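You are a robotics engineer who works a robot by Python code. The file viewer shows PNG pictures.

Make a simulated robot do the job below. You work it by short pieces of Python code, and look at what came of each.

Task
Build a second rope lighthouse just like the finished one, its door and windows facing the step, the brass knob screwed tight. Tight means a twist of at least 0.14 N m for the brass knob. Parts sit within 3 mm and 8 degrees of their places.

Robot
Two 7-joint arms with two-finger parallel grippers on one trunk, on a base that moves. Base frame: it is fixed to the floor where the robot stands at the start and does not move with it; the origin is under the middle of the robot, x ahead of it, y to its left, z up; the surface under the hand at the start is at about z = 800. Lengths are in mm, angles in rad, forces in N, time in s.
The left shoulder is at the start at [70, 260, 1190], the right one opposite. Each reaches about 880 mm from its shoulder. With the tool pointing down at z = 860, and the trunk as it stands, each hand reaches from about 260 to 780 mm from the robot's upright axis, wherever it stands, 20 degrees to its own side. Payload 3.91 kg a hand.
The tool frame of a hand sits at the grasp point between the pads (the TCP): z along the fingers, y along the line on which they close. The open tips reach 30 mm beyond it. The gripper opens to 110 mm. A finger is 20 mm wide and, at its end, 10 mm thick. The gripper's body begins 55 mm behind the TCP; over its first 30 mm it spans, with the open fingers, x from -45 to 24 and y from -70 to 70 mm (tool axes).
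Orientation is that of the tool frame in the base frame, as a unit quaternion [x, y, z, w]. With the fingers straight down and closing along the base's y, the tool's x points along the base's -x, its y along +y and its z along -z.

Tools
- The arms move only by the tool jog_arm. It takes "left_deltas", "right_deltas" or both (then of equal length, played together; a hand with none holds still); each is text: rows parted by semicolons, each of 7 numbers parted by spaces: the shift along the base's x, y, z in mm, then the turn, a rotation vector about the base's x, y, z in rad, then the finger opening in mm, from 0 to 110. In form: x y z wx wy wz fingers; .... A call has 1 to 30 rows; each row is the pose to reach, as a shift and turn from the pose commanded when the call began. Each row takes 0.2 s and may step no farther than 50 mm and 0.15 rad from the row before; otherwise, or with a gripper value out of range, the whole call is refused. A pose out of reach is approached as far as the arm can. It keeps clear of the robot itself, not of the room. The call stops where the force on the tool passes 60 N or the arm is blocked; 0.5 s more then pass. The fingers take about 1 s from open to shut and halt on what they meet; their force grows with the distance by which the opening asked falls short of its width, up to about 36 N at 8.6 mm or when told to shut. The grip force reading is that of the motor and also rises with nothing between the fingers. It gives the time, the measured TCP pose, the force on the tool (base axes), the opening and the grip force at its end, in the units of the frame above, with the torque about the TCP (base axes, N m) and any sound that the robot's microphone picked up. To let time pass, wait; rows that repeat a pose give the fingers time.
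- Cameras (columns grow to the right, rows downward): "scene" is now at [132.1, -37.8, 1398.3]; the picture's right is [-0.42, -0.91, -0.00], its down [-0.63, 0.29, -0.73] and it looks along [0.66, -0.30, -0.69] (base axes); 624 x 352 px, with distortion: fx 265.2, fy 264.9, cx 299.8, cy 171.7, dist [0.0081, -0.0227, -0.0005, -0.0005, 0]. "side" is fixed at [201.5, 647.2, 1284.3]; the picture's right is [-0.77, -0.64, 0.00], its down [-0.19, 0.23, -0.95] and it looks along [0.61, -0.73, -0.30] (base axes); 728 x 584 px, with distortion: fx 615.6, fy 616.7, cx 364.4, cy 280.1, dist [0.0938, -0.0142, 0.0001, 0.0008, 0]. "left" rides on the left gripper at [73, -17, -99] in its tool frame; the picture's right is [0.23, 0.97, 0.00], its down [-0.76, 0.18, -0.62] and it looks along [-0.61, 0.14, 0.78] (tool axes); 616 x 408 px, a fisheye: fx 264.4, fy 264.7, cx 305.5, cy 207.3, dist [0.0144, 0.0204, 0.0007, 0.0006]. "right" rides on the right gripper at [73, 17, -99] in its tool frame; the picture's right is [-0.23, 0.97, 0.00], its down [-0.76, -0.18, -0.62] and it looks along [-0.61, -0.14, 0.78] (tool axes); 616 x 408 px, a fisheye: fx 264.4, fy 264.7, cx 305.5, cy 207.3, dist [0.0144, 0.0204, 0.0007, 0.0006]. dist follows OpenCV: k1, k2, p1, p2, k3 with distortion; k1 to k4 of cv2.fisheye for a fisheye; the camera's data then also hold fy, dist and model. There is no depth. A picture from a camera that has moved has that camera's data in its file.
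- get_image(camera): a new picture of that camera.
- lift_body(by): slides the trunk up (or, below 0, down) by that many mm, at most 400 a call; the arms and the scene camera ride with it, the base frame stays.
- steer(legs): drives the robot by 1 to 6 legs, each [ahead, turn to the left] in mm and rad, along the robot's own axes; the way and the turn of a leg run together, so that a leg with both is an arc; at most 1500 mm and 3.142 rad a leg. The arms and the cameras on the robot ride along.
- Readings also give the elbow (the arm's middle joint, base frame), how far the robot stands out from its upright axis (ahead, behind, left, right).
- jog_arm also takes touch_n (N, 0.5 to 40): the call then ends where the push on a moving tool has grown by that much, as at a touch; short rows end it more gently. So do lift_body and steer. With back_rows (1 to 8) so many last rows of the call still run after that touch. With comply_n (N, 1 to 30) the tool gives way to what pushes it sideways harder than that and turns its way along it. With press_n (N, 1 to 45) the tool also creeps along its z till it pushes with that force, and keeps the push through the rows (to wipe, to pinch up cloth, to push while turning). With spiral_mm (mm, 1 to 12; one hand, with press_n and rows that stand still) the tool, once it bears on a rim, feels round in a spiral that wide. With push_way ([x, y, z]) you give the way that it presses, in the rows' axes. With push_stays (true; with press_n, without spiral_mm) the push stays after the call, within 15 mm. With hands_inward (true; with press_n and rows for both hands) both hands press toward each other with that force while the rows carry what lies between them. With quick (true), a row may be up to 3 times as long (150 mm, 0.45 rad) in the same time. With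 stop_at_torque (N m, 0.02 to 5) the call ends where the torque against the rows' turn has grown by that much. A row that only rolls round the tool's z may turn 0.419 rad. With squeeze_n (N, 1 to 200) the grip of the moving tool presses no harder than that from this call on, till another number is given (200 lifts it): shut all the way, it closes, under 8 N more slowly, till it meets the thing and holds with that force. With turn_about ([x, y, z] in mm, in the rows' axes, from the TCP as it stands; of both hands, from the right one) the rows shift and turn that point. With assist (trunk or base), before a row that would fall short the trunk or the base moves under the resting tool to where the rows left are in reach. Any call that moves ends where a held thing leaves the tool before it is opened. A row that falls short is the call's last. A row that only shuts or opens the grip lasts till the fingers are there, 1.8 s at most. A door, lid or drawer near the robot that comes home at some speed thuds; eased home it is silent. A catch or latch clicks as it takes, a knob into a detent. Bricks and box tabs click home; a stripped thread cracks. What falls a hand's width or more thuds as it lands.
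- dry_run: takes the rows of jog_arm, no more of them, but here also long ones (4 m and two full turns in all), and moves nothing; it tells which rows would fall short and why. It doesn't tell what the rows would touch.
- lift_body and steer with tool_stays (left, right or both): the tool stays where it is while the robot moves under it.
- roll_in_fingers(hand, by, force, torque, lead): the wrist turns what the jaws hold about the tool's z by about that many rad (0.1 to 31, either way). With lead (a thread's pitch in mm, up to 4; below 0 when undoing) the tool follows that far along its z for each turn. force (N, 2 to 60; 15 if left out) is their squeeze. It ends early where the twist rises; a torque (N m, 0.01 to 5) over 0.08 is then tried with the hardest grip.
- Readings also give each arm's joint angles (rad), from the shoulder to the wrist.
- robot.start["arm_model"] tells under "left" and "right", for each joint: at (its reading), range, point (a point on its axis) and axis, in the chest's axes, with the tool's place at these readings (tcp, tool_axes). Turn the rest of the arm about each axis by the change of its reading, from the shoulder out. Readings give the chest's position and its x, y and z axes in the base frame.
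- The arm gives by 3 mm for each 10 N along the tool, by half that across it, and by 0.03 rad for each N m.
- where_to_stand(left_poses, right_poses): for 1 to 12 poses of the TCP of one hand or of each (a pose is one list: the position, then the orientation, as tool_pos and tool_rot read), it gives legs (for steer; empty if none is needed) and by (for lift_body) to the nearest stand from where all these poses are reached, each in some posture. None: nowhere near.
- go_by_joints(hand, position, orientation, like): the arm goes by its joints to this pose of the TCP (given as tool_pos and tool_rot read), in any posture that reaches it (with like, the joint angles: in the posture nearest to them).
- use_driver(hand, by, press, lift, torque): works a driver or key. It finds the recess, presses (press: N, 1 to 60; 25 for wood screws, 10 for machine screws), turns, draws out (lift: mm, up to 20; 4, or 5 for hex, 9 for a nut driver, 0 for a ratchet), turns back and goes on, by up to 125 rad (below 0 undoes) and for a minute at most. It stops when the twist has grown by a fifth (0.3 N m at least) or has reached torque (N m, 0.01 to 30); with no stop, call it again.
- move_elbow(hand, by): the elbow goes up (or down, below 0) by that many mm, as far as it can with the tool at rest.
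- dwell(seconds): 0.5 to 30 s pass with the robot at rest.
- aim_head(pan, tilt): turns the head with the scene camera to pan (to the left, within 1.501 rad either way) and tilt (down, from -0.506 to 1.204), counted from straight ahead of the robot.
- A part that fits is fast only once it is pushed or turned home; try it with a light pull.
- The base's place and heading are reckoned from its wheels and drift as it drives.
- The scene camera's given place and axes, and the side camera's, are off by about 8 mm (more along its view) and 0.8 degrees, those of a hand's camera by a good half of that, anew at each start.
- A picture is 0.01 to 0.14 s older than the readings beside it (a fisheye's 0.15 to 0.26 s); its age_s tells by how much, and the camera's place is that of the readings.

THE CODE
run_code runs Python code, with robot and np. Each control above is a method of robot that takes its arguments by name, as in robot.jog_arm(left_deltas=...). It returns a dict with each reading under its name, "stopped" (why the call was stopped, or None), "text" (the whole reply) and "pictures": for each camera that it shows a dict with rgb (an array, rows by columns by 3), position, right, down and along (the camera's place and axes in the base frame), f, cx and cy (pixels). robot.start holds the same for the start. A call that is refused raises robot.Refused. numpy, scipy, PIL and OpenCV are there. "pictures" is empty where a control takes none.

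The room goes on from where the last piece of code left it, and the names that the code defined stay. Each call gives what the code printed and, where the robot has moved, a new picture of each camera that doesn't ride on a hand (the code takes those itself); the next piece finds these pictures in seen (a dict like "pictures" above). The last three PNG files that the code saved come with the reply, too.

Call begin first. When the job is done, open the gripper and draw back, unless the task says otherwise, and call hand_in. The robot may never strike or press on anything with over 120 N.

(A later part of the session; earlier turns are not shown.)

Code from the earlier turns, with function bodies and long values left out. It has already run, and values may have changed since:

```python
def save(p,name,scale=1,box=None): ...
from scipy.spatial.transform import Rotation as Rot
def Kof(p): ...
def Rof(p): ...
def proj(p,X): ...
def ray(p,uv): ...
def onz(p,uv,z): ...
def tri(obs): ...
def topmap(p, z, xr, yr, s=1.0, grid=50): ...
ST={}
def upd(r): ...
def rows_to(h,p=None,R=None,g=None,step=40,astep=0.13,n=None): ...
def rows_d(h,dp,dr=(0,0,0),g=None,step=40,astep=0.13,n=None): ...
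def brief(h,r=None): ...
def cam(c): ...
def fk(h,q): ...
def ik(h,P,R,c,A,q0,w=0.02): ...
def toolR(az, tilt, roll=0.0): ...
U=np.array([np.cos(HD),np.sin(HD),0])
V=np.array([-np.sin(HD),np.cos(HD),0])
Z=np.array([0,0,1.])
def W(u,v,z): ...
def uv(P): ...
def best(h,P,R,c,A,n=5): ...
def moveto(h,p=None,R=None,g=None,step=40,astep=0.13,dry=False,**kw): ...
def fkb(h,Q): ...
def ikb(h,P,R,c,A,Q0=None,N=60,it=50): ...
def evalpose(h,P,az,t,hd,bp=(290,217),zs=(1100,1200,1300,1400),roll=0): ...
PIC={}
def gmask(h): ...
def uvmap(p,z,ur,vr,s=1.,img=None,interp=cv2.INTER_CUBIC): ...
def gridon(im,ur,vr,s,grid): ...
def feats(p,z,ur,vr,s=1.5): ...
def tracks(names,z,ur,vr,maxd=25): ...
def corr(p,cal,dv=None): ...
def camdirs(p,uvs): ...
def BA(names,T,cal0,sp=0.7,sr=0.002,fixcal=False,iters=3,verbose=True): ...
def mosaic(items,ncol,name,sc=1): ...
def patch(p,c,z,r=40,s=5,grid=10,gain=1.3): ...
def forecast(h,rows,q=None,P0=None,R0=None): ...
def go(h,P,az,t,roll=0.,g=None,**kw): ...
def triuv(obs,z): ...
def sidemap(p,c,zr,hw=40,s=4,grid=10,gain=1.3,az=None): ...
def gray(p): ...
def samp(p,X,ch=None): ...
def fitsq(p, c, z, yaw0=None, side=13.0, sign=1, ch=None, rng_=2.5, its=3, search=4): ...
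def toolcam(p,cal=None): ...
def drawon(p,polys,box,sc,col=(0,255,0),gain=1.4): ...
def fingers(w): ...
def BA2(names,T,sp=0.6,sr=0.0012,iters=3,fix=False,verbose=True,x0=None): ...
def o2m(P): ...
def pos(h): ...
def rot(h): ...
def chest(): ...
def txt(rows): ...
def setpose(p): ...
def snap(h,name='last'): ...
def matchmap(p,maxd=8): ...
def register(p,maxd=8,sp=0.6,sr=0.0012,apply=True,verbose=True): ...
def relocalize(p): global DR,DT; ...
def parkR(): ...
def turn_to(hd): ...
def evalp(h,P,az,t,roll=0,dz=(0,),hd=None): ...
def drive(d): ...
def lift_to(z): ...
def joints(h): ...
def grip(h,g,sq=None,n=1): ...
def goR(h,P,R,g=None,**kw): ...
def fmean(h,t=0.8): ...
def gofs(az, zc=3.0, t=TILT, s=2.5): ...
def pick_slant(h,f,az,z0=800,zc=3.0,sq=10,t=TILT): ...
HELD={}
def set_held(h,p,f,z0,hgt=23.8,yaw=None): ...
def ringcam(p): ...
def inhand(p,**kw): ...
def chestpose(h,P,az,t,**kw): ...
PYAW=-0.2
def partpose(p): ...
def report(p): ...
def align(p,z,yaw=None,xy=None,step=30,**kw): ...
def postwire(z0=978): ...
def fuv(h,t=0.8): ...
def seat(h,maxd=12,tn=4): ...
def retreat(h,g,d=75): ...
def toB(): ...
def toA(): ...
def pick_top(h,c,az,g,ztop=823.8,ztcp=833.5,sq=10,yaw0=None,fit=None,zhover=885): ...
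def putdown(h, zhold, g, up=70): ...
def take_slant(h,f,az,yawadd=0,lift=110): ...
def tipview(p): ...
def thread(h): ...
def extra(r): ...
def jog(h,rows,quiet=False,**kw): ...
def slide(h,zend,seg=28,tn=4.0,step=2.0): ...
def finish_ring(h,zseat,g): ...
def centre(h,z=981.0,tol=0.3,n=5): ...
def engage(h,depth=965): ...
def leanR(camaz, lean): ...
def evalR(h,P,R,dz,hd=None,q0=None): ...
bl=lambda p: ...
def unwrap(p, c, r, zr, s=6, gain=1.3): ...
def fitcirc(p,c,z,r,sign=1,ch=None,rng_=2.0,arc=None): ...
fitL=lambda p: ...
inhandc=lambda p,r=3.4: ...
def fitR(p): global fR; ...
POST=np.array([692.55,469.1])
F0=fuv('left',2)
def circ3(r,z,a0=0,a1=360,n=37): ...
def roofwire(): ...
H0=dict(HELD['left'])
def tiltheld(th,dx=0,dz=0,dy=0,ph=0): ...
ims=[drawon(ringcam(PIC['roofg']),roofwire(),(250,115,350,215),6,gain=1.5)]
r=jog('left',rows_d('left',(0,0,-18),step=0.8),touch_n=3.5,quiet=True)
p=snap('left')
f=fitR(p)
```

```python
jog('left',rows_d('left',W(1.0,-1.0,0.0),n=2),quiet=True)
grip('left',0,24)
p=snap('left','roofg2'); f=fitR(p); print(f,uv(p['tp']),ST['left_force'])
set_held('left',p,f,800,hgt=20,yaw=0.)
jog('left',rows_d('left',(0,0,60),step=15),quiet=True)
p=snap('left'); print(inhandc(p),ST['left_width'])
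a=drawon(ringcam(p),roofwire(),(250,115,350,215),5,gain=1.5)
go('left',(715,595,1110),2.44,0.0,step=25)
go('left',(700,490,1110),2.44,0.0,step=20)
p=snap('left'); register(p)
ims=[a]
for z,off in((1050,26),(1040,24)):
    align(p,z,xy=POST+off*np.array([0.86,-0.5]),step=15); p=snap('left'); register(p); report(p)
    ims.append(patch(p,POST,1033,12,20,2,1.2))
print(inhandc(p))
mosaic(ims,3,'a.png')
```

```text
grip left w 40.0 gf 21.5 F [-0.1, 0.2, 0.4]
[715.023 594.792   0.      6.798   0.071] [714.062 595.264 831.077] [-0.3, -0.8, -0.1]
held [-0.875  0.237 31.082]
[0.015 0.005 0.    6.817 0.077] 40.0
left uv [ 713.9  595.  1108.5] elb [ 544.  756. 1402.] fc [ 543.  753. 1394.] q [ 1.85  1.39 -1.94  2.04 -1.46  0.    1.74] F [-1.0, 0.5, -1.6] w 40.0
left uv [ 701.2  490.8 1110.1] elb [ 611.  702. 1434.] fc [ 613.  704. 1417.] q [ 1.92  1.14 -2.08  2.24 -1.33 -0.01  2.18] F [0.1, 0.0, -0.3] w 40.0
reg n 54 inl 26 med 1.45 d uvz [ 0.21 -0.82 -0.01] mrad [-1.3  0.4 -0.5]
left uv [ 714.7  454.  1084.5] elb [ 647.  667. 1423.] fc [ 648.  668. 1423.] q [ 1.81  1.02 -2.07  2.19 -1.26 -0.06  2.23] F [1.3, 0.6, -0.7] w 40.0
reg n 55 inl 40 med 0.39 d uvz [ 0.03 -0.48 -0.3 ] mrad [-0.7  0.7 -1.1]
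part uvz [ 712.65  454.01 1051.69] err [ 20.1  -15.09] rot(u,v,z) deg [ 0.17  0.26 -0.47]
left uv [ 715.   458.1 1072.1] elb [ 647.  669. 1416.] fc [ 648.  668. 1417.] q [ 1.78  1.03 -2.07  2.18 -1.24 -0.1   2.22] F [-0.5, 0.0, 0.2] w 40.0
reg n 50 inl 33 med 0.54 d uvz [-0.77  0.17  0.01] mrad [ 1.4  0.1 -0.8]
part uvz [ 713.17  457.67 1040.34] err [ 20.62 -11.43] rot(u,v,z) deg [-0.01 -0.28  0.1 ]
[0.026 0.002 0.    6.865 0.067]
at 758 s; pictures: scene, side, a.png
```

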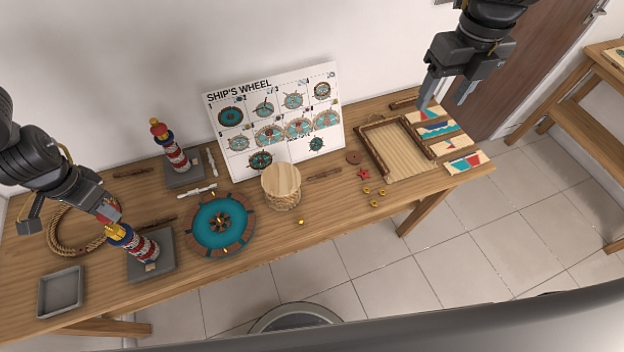

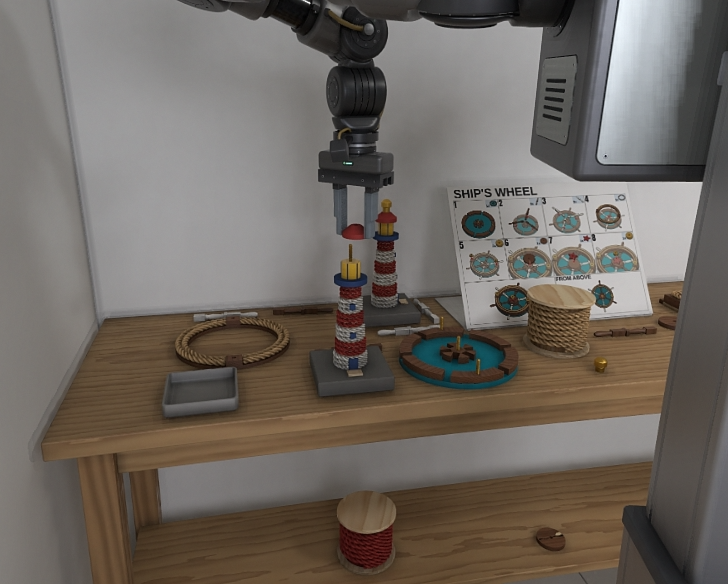

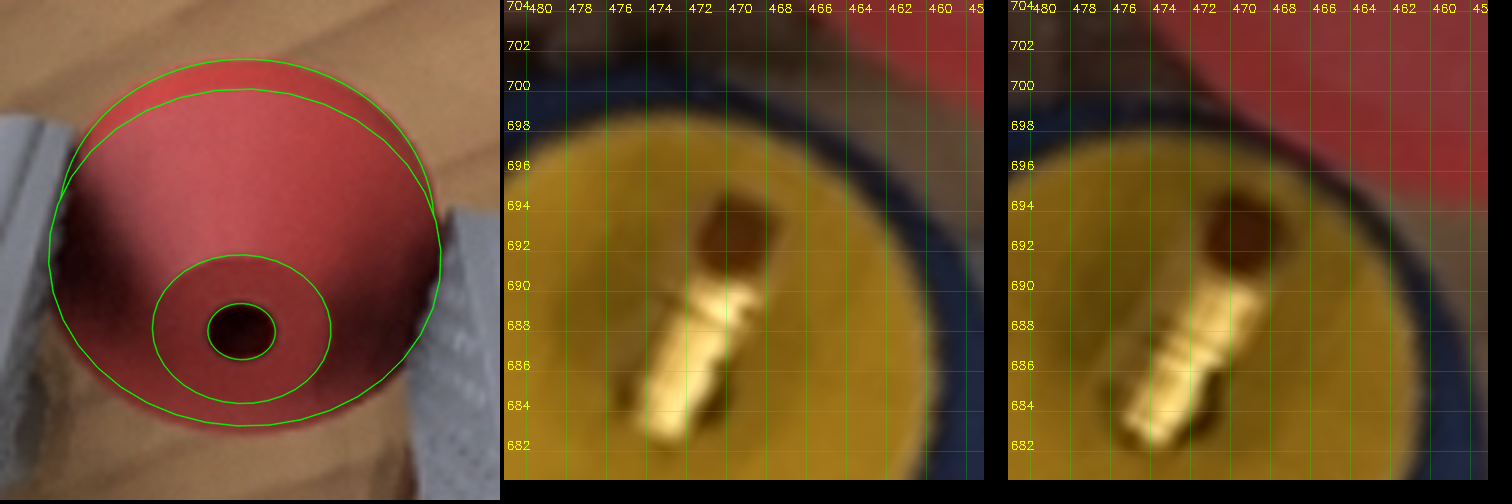

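```python
POST=np.array([692.55,469.4])
align(p,1040,step=8); p=snap('left'); register(p,verbose=False); report(p)
def centre2(h,z,tol=0.25,n=10):
    p=PIC['last']
    for k in range(n):
        P,R=partpose(p); e=uv(P)-np.r_[POST,z]
        if np.hypot(*e[:2])<tol and abs(e[2])<0.9: break
        jog(h,rows_d(h,W(*(-e*np.array([0.6,0.6,0.7]))),n=3),quiet=True)
        p=snap(h); register(p,verbose=False); report(p)
    return p
p=centre2('left',1035.0,0.3)
F0=fuv('left',2); print('F0',F0)
r=jog('left',rows_d('left',(0,0,-7),step=0.25),touch_n=2.8,quiet=True)
print('dF',(fuv('left',1.0)-F0).round(1),ST['left_width'])
p=snap('left'); register(p,verbose=False); report(p); print(inhandc(p))
save(drawon(ringcam(p),roofwire(),(250,100,350,215),6,gain=1.5),'a.png')
```

```text
left uv [ 696.3  470.8 1071.2] elb [ 633.  681. 1413.] fc [ 635.  684. 1414.] q [ 1.78  1.08 -2.08  2.24 -1.26 -0.12  2.22] F [0.9, -0.3, -0.2] w 40.0
part uvz [ 693.62  470.39 1039.63] err [1.07 0.99] rot(u,v,z) deg [ 0.13  0.22 -0.48]
part uvz [ 693.07  468.93 1036.7 ] err [ 0.52 -0.47] rot(u,v,z) deg [ 0.21  0.27 -0.47]
part uvz [ 692.25  469.58 1035.57] err [-0.3   0.18] rot(u,v,z) deg [ 0.08  0.19 -0.45]
part uvz [ 692.27  469.67 1035.41] err [-0.28  0.27] rot(u,v,z) deg [ 0.1   0.19 -0.48]
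part uvz [ 692.77  469.82 1035.11] err [0.22 0.42] rot(u,v,z) deg [ 0.08  0.2  -0.46]
part uvz [ 692.82  468.25 1034.26] err [ 0.27 -1.15] rot(u,v,z) deg [ 0.24  0.25 -0.48]
part uvz [ 692.46  470.24 1035.35] err [-0.09  0.84] rot(u,v,z) deg [ 0.17  0.24 -0.48]
part uvz [ 692.85  469.42 1034.29] err [0.3  0.02] rot(u,v,z) deg [ 0.17  0.21 -0.5 ]
part uvz [ 692.66  469.29 1034.47] err [ 0.11 -0.11] rot(u,v,z) deg [ 0.18  0.21 -0.48]
F0 [ 0.349  0.528 -0.5  ]
  STOP stopped in row 12 (left hand): the force on the tool changed by as much as  [ 693.9  470.4 1065.3] [-0.5, -0.4, 0.1]
dF [ 1.1 -1.1  0.7] 40.0
part uvz [ 692.64  469.41 1032.98] err [0.09 0.01] rot(u,v,z) deg [ 0.19  0.2  -0.46]
[ 0.039 -0.005  0.     6.827  0.071]
at 777 s; pictures: scene, side, a.png
```

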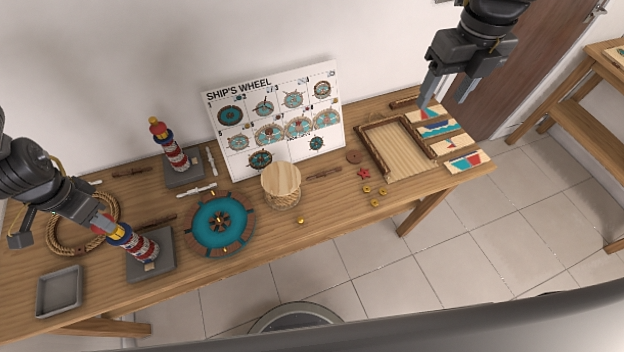

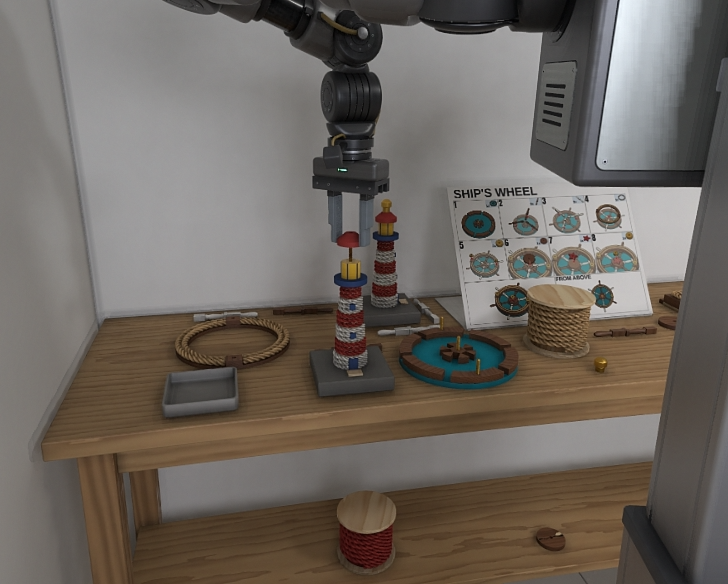

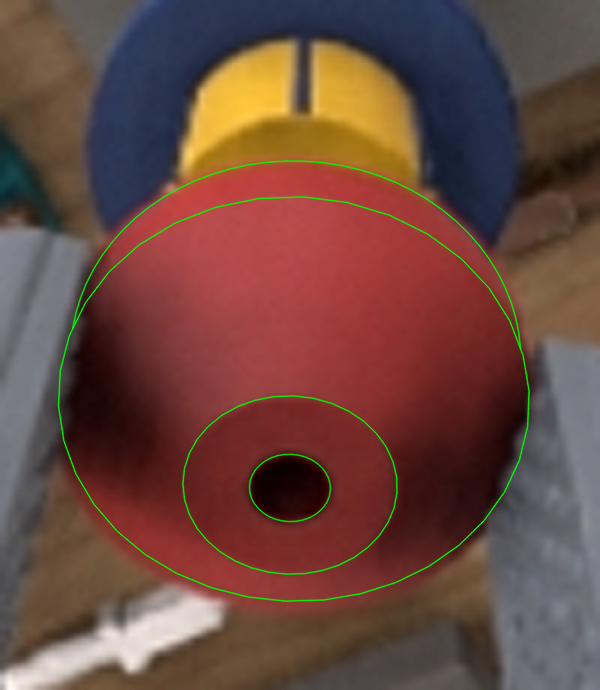

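```python
POST=np.array([692.75,469.3])-0.75*np.array([0.86,-0.5]); print(POST)
jog('left',rows_d('left',(0,0,2),n=2),quiet=True)
p=snap('left'); register(p,verbose=False); report(p)
p=centre2('left',1035.0,0.3)
r=jog('left',rows_d('left',(0,0,-7),step=0.25),touch_n=2.8,quiet=True)
print('dF',(fuv('left',1.0)-F0).round(1),ST['left_width'])
p=snap('left'); register(p,verbose=False); report(p); print(inhandc(p))
save(drawon(ringcam(p),roofwire(),(250,100,350,215),6,gain=1.5),'a.png')
```

```text
[692.105 469.675]
part uvz [ 692.78  470.1  1034.34] err [0.67 0.42] rot(u,v,z) deg [ 0.14  0.26 -0.52]
part uvz [ 691.51  469.33 1035.  ] err [-0.59 -0.35] rot(u,v,z) deg [ 0.15  0.26 -0.5 ]
part uvz [ 692.73  468.72 1035.51] err [ 0.62 -0.95] rot(u,v,z) deg [ 0.08  0.25 -0.4 ]
part uvz [ 692.77  468.84 1035.36] err [ 0.66 -0.83] rot(u,v,z) deg [ 0.1   0.24 -0.41]
part uvz [ 692.77  470.4  1034.56] err [0.67 0.73] rot(u,v,z) deg [ 0.18  0.32 -0.47]
part uvz [ 691.31  469.43 1035.16] err [-0.79 -0.24] rot(u,v,z) deg [ 0.19  0.22 -0.47]
part uvz [ 691.79  469.44 1034.63] err [-0.32 -0.24] rot(u,v,z) deg [ 0.19  0.23 -0.46]
part uvz [ 692.58  470.01 1034.52] err [0.48 0.34] rot(u,v,z) deg [ 0.15  0.25 -0.44]
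part uvz [ 692.47  470.1  1034.59] err [0.37 0.42] rot(u,v,z) deg [ 0.16  0.26 -0.48]
part uvz [ 691.16  469.12 1035.71] err [-0.94 -0.55] rot(u,v,z) deg [ 0.17  0.28 -0.48]
part uvz [ 692.51  469.38 1034.71] err [ 0.4  -0.29] rot(u,v,z) deg [ 0.19  0.26 -0.41]
dF [ 0.2 -0.6  0.1] 40.0
part uvz [ 692.05  469.83 1028.39] err [-0.05  0.15] rot(u,v,z) deg [ 0.22  0.22 -0.45]
[0.031 0.006 0.    6.822 0.067]
at 801 s; pictures: scene, side, a.png
```

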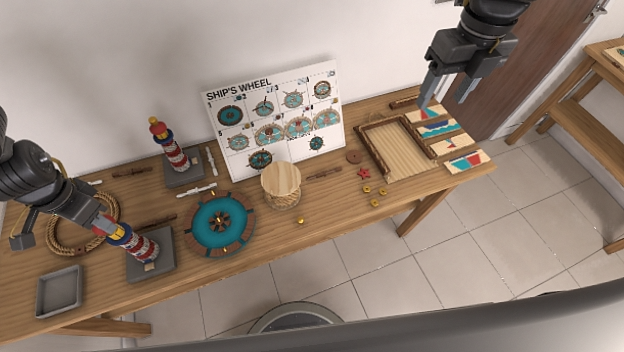

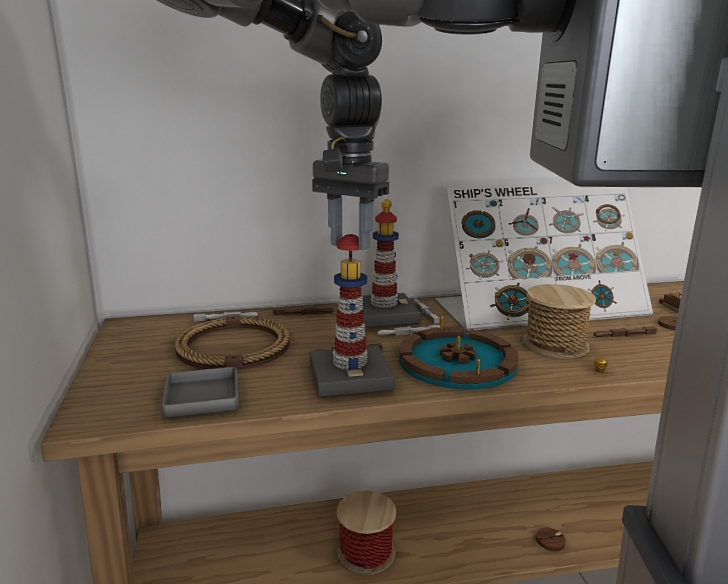

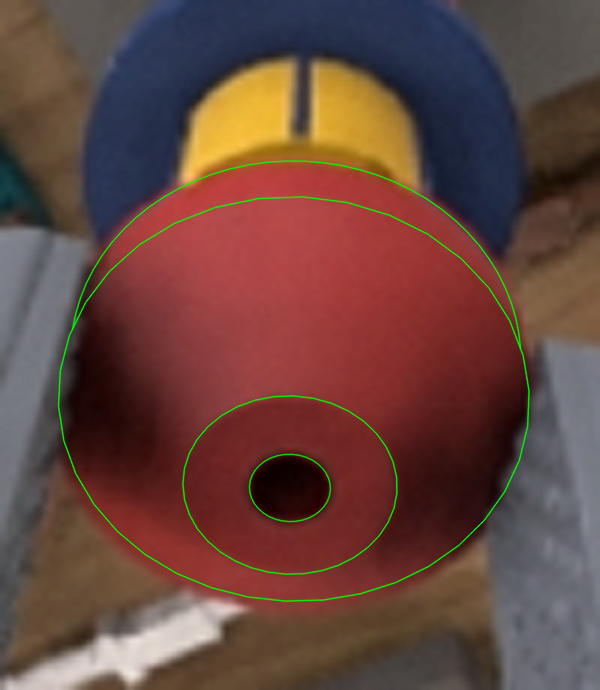

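```python
import inspect
print(POST, PYAW, F0, HELD)
print(uv(pos('left')), joints('left'))
```

```text
[692.105 469.675] -0.2 [ 0.349  0.528 -0.5  ] {'left': {'t': array([-0.875,  0.237, 31.082]), 'R': Rotation.from_matrix(array([[-0.761,  0.648, -0.005],
                            [ 0.648,  0.761,  0.001],
                            [ 0.005, -0.003, -1.   ]])), 'h': 20}, 'right': {'t': array([-13.967,  -0.033,  28.153]), 'R': Rotation.from_matrix(array([[ 0.353,  0.448,  0.821],
                            [ 0.787, -0.618, -0.001],
                            [ 0.507,  0.647, -0.57 ]])), 'h': 23.8}}
[ 693.36   470.656 1060.6  ] [[ 488.171   60.898 1379.567]
 [ 544.827  105.821 1379.491]
 [ 655.981  125.747 1391.269]
 [ 921.606  143.612 1408.263]
 [ 845.226  -62.126 1326.725]
 [ 836.079  -57.81  1249.831]
 [ 836.136  -57.862 1194.831]]
at 801 s; pictures: none, as the robot has not moved
```

```python
p,ok=slide('left',1010,seg=7,step=1)
print(ok)
save(p,'a.png',1.5)
```

```text
part uvz [ 692.06  468.99 1021.5 ] err [-0.05 -0.69] rot(u,v,z) deg [ 0.2   0.23 -0.45]
   dF [-1.1 -0.4 -0.5]
part uvz [ 692.69  469.58 1014.79] err [ 0.58 -0.09] rot(u,v,z) deg [ 0.05 -0.11  0.02]
   dF [ 0.3 -1.2  0.5]
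part uvz [ 691.92  469.22 1009.48] err [-0.18 -0.45] rot(u,v,z) deg [ 0.03 -0.17  0.02]
   dF [-1.5 -0.5  0.1]
True
at 810 s; pictures: scene, side, a.png
```

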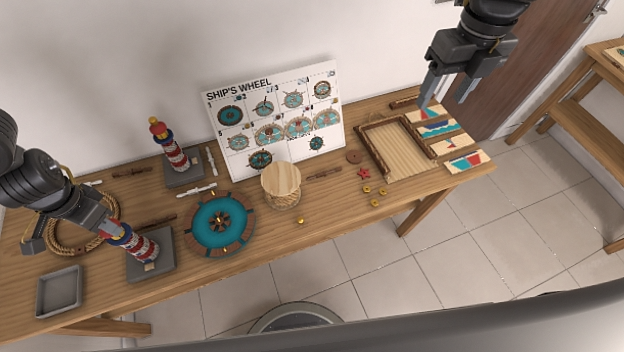

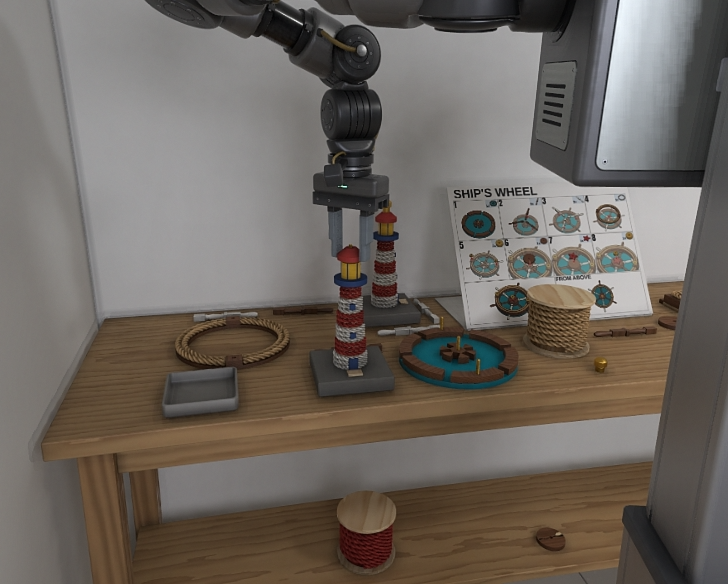

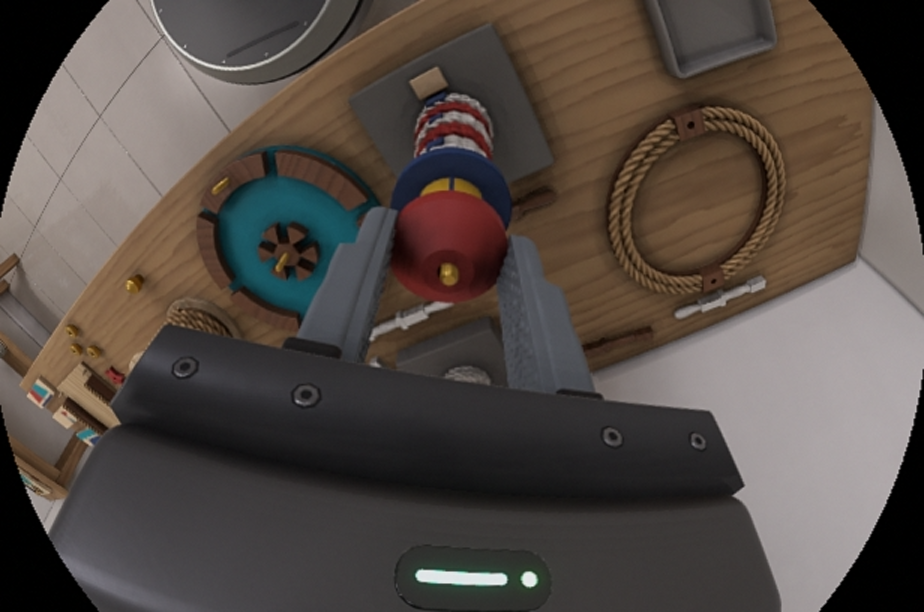

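```python
r,p=seat('left',maxd=9,tn=3.5)
print(r['stopped'])
save(p,'a.png',1.5)
```

```text
STOP stopped in row 7 (left hand): the force on the tool changed by as much as w [ 692.7  469.5 1036.7] [-1.0, 1.4, 0.7]
part uvz [ 691.64  469.51 1005.07] err [-0.46 -0.17] rot(u,v,z) deg [-0.01 -0.21  0.03]
   dF [-0.8 -1.1  1.5]
stopped in row 7 (left hand): the force on the tool changed by as much as was asked; the commanded pose now lies on the row's line, as far along as the tool got
at 813 s; pictures: scene, side, a.png
```

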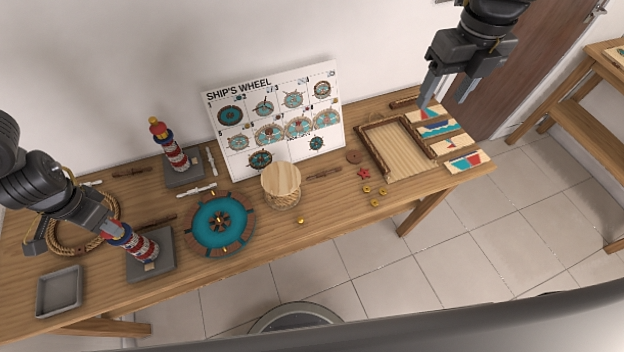

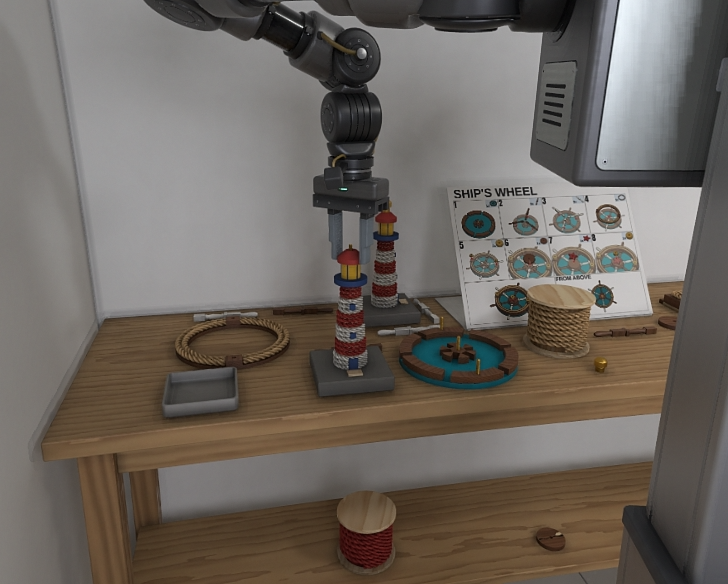

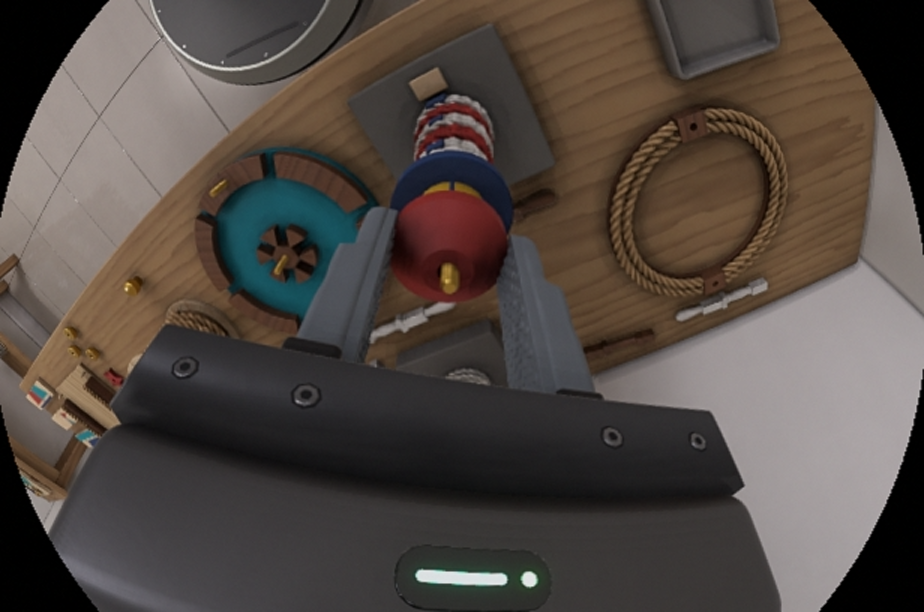

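```python
grip('left',58)
p0=snap('left','roofrel'); register(p0,verbose=False)
jog('left',rows_d('left',(0,0,35),step=10),quiet=True)
p1=snap('left','tip1'); register(p1,verbose=False); print(uv(p1['tp']))
jog('left',rows_d('left',(0,0,45),step=15),quiet=True)
p2=snap('left','tip2'); register(p2,verbose=False); print(uv(p2['tp']))
save(p1,'a.png',4,(230,100,380,230))
save(p0,'b.png',4,(230,100,380,230))
s=cam('side'); save(s,'c.png',5,(300,180,420,400))
```

```text
grip left w 57.9 gf 0.1 F [-0.1, -0.2, 0.9]
[ 690.912  470.704 1070.546]
[ 690.637  469.73  1116.76 ]
at 818 s; pictures: scene, side, a.png, b.png, c.png
```

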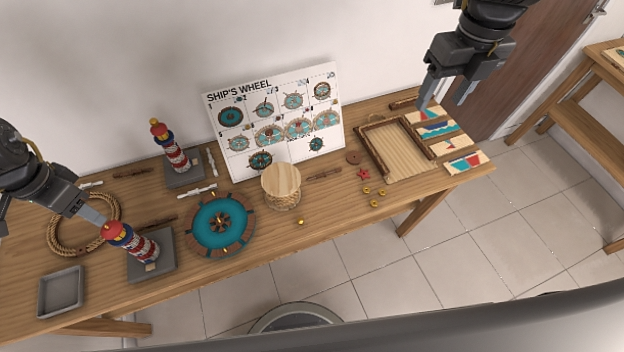

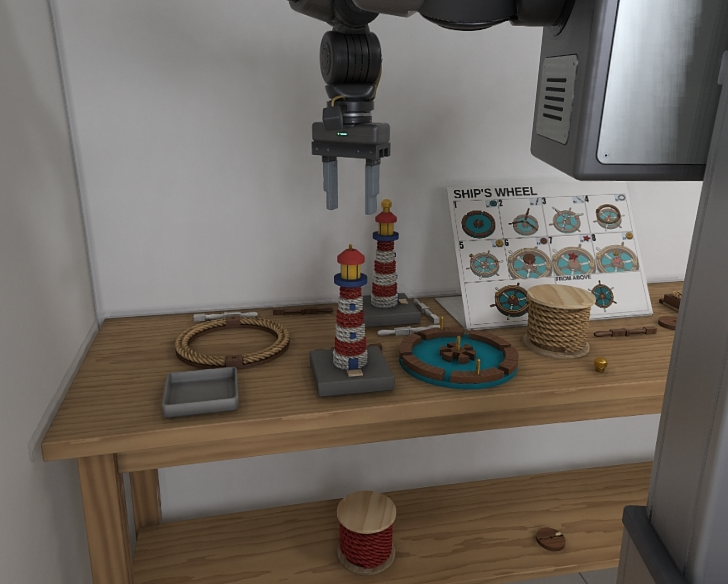

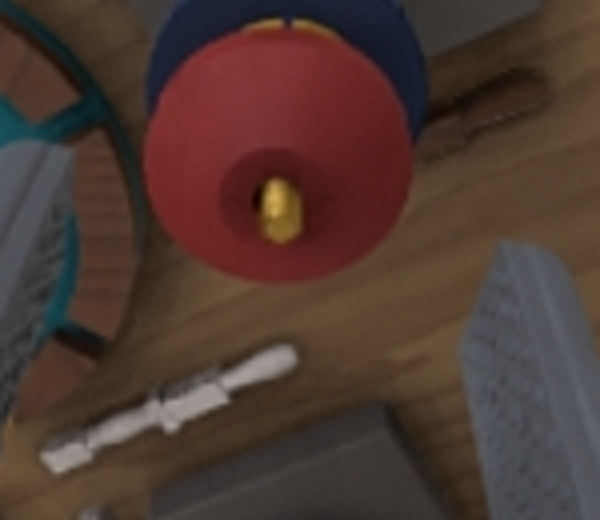

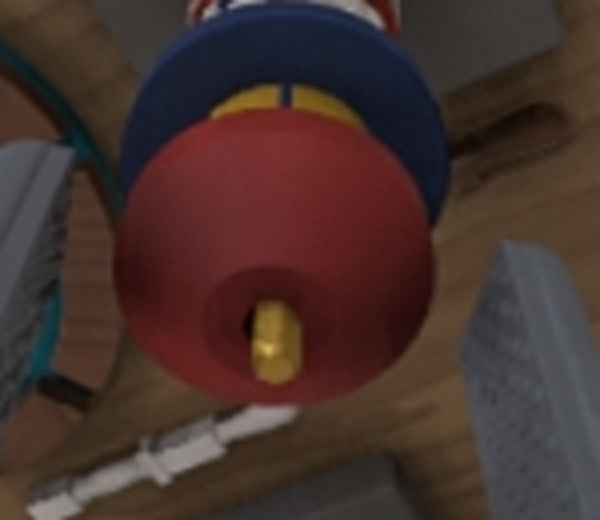

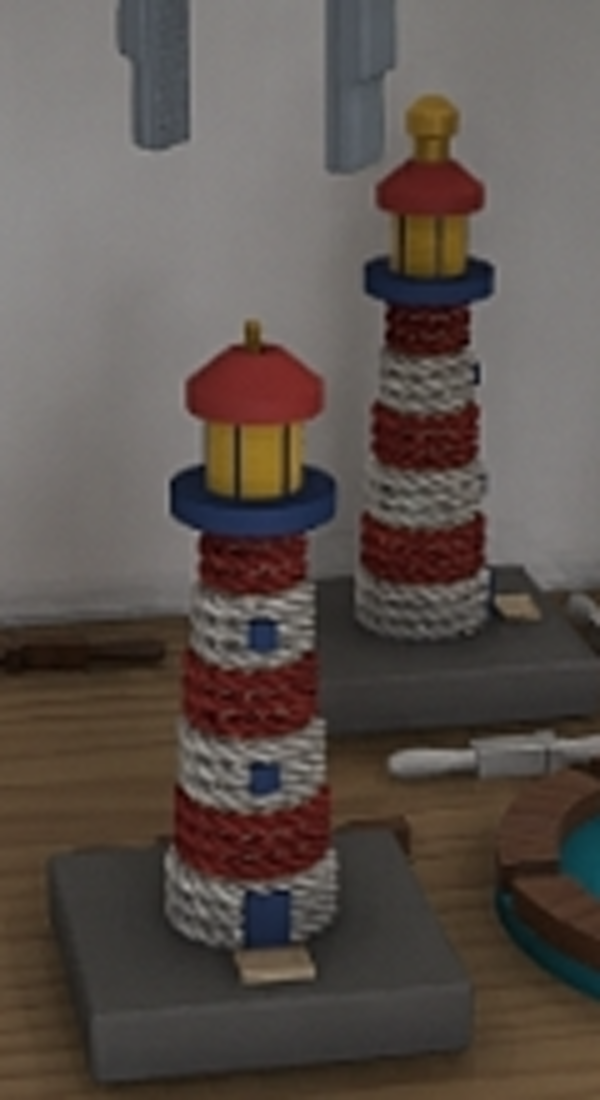

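```python
ims=[]
for p in (p0,p1,p2):
    ims.append(patch(p,(692.5,469.3),1033,r=10,s=20,grid=2,gain=1.5))
for p in (p0,p1,p2):
    ims.append(patch(p,(692.5,469.3),1025,r=10,s=20,grid=2,gain=2))
mosaic(ims,3,'a.png')
go('left',(720,330,1115),0.2,0.0,g=50)
go('left',(700,240,1080),-2.3,0.0)
lift_to(1300)
go('left',(639,110,960),-2.8,0.0)
go('left',(639,39,900),-2.8,0.0)
p=snap('left','k0'); register(p); save(p,'b.png',1.5)
```

```text
left uv [ 720.7  330.5 1114.7] elb [ 710.  553. 1458.] fc [ 712.  551. 1461.] q [ 1.84  0.67 -2.    2.16 -1.23  0.03  0.31] F [0.0, 1.1, 0.1] w 50.1
left uv [ 700.3  241.6 1080.1] elb [ 734.  448. 1452.] fc [ 736.  447. 1451.] q [ 1.8   0.38 -2.07  2.08 -1.11 -0.   -1.99] F [0.0, -0.4, 0.1] w 50.1
trunk [296.0, 2.4, 1302.7] None L [700. 241. 997.] R [ 619. -221. 1178.]
left uv [638.9 111.3 959.4] elb [ 721.  301. 1335.] fc [ 721.  299. 1339.] q [ 1.7  -0.   -2.04  1.9  -1.09 -0.03 -2.26] F [0.1, 0.5, 0.5] w 50.1
left uv [639.2  37.5 900.3] elb [ 692.  231. 1287.] fc [ 695.  235. 1283.] q [ 1.57 -0.21 -2.1   1.55 -1.04  0.01 -2.36] F [-0.2, -0.2, 0.3] w 50.1
reg n 9 inl 5 med 0.51 d uvz [ 0.07 -0.4   0.19] mrad [-0.5  0.2 -0.1]
at 831 s; pictures: scene, side, a.png, b.png
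```

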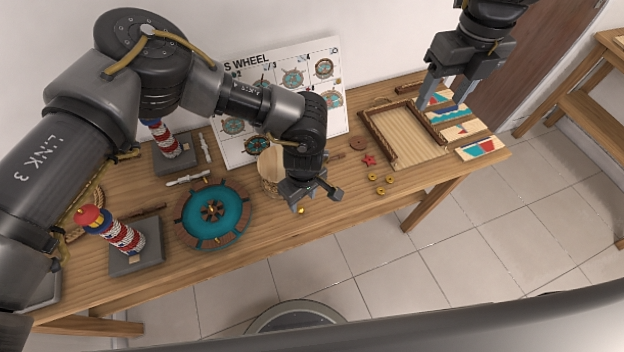

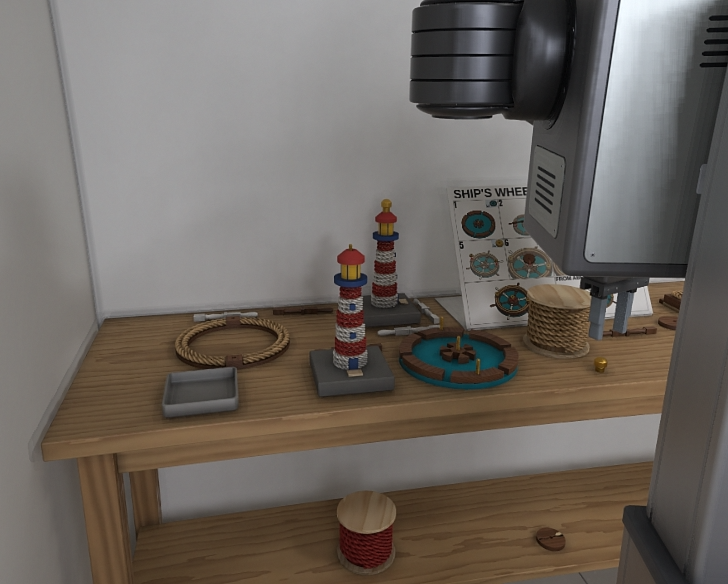

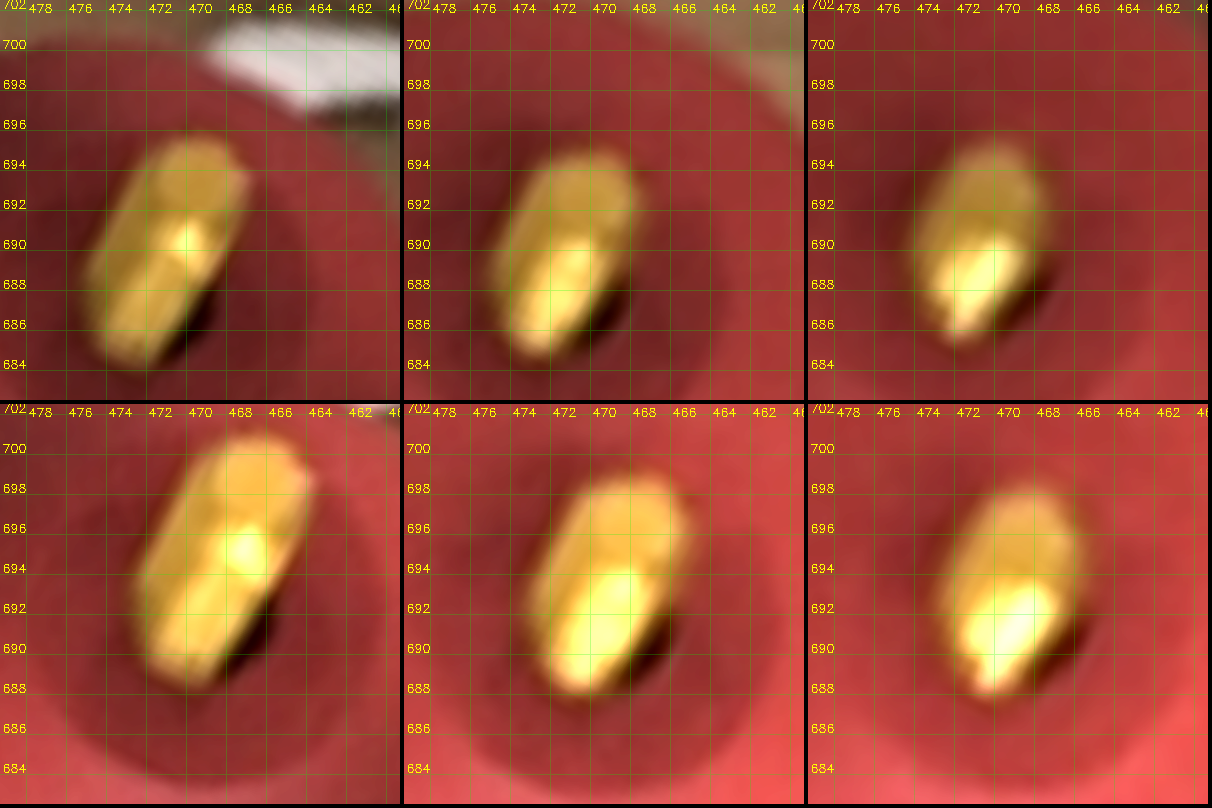

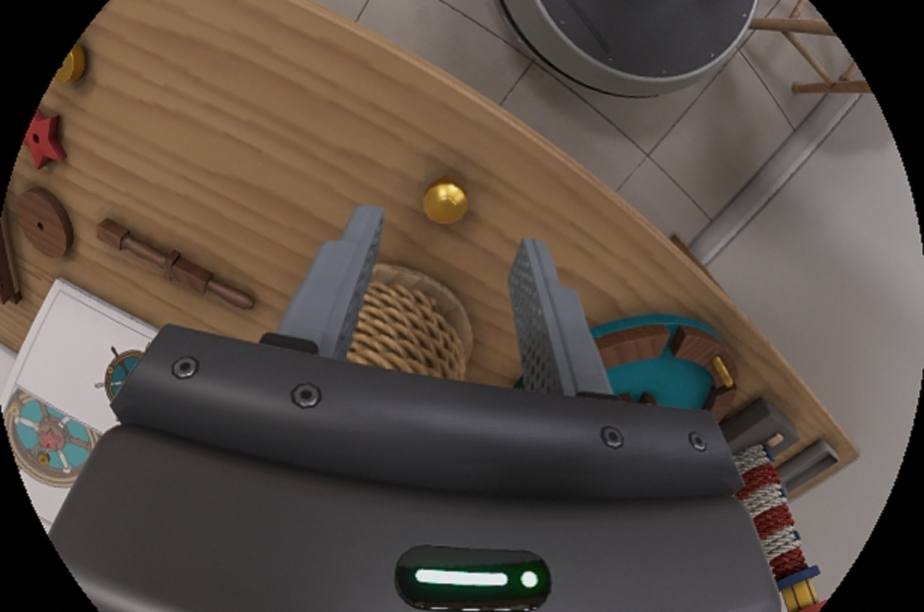

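```python
k0=snap('left','k0')
go('left',(639,39,868),-2.8,0.0,step=10)
k1=snap('left','k1')
ims=[]
for p in (k0,k1):
    ims.append(patch(p,(639,39),820,r=20,s=12,grid=5,gain=1.3))
for p in (k0,k1):
    ims.append(sidemap(p,(639,39),(795,835),hw=20,s=12,grid=5,gain=1.3))
mosaic(ims,2,'a.png')
save(k1,'b.png',8,(260,110,340,190))
s=cam('side'); save(s,'c.png',10,(570,320,640,390))
```

```text
left uv [637.5  38.9 868. ] elb [ 691.  234. 1251.] fc [ 689.  230. 1262.] q [ 1.47 -0.21 -2.1   1.48 -1.05 -0.05 -2.44] F [-0.1, 0.6, -0.2] w 50.1
at 834 s; pictures: scene, side, a.png, b.png, c.png
```

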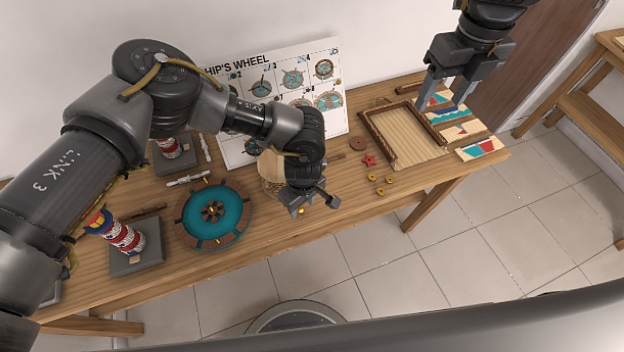

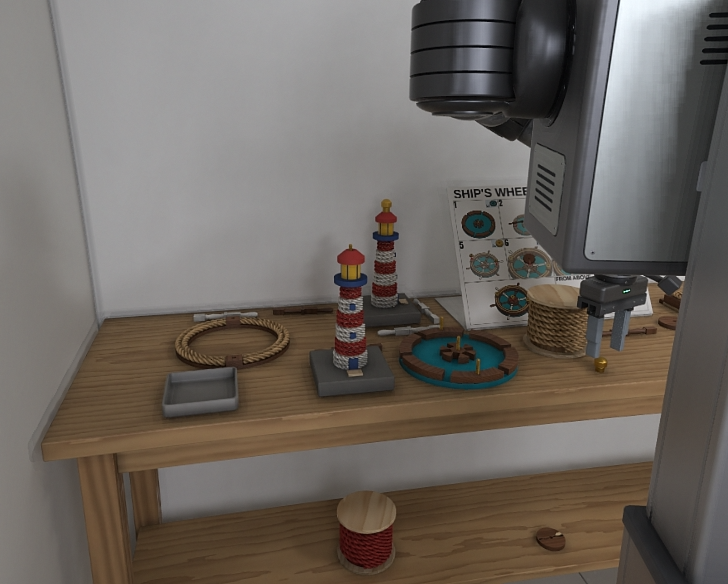

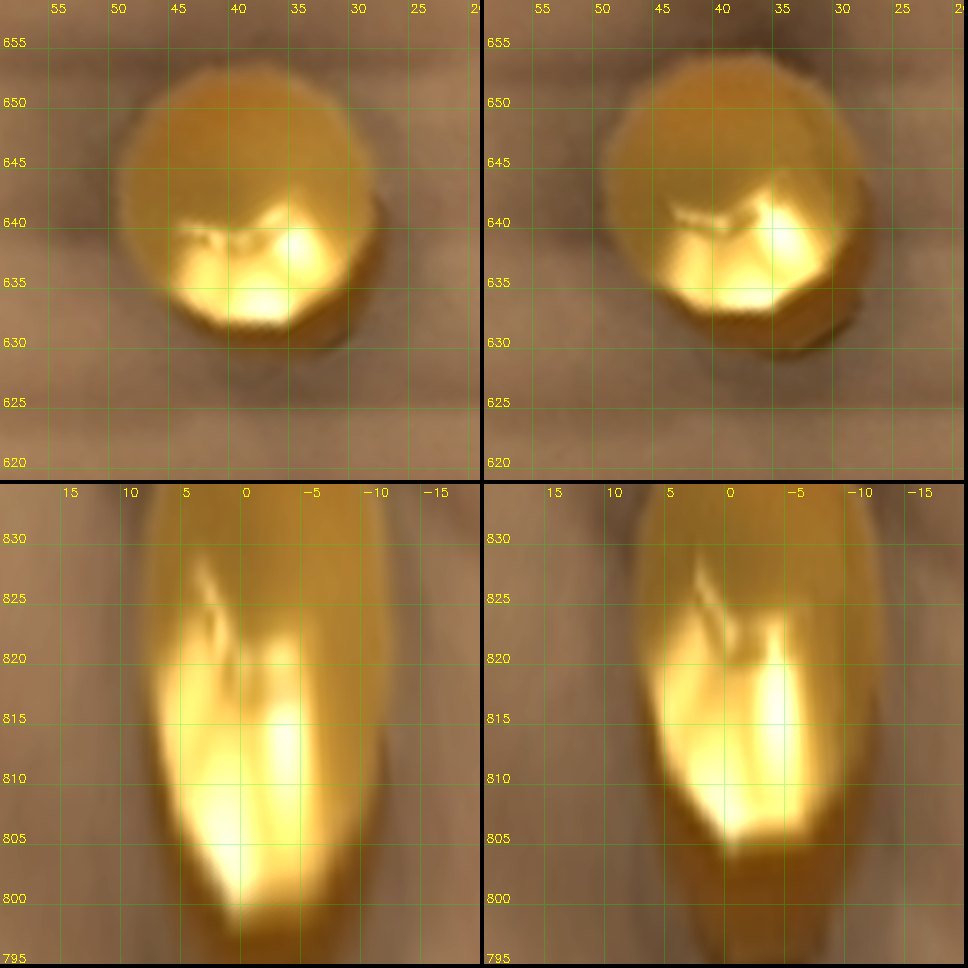

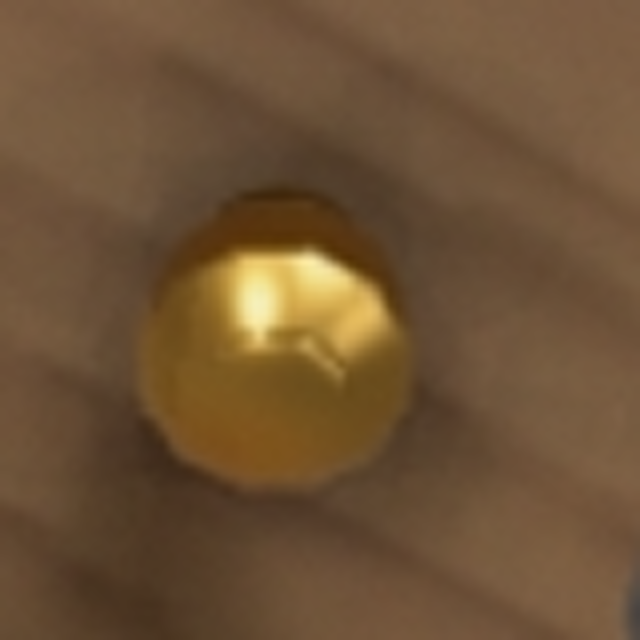

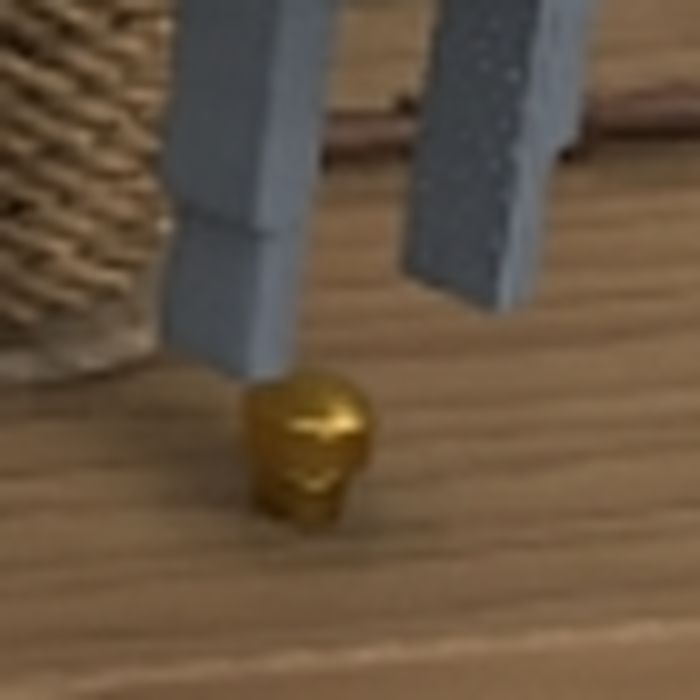

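```python
go('left',(641,39,872),-1.3,0.0,step=10)
k2=snap('left','k2')
go('left',(641,39,872),0.2,0.0,step=10)
k3=snap('left','k3')
ims=[]
for z in (820,823):
  for p in (k1,k2,k3):
    ims.append(patch(p,(641,39),z,r=16,s=12,grid=5,gain=1.3))
mosaic(ims,3,'a.png')
```

```text
left uv [641.5  40.4 872.2] elb [ 689.  255. 1217.] fc [ 692.  256. 1207.] q [ 1.36 -0.14 -1.9   1.44 -1.25 -0.17 -1.04] F [-0.6, -0.2, -0.4] w 50.1
left uv [641.1  39.2 871.8] elb [ 690.  253. 1214.] fc [ 683.  265. 1175.] q [ 1.36 -0.15 -1.9   1.44 -1.25 -0.17  0.47] F [0.5, 0.8, 0.2] w 50.1
at 840 s; pictures: scene, side, a.png
```

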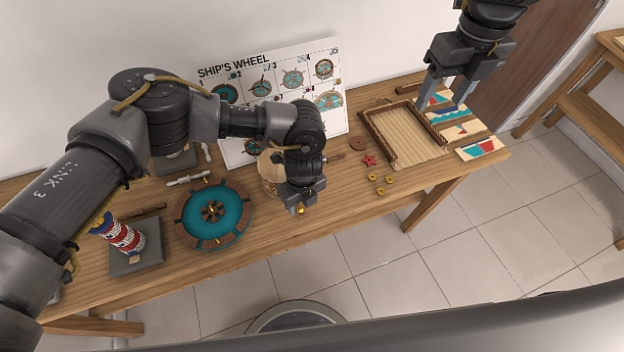

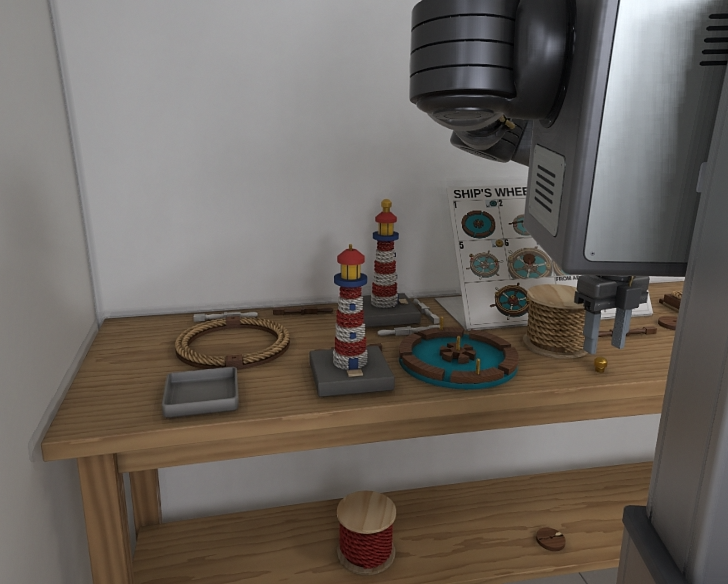

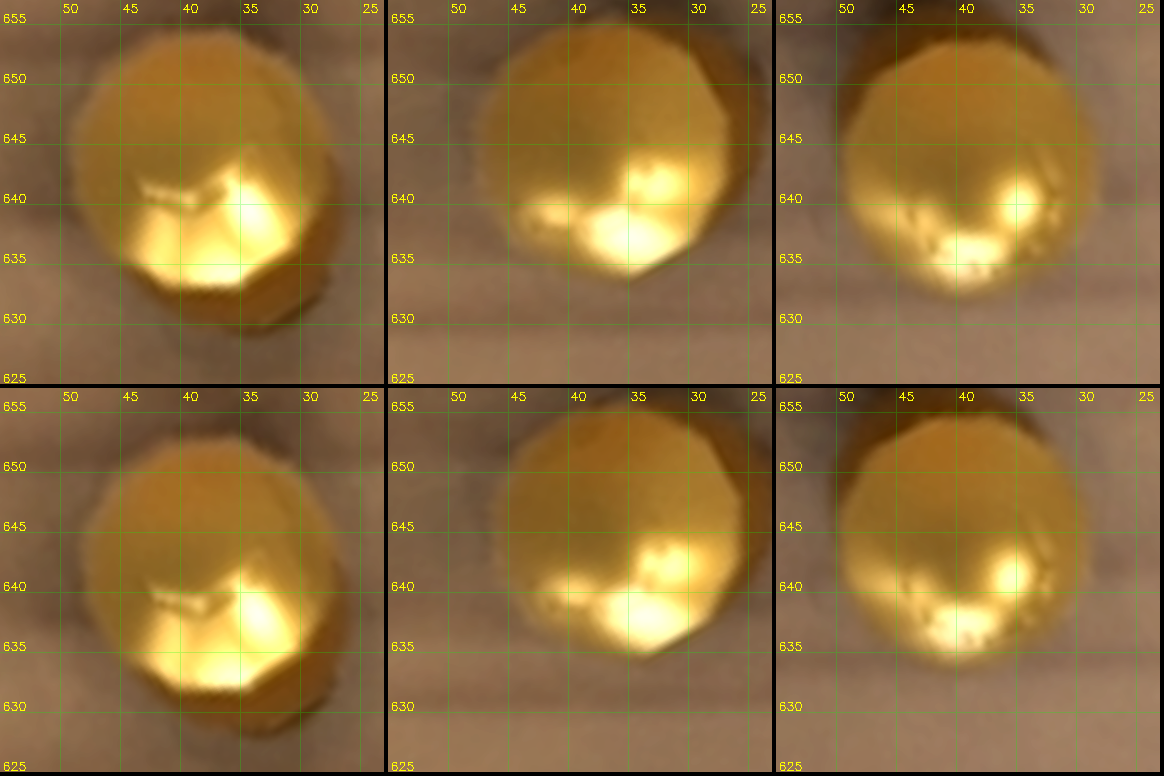

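```python
def fitK(p,c=(643.5,38.3),z=820):
    f=fitcirc(p,c,z,10.6,sign=-1,ch=np.array([0,1,-0.5]),rng_=2.0)
    return fitcirc(p,f,z,10.6,sign=-1,ch=np.array([0,1,-0.5]),rng_=1.2)
for p in (k0,k1,k2,k3):
    try: print(fitK(p).round(2))
    except Exception as e: print(e)
```

```text
invalid shape for coordinate array
invalid shape for coordinate array
invalid shape for coordinate array
invalid shape for coordinate array
at 840 s; pictures: none, as the robot has not moved
```

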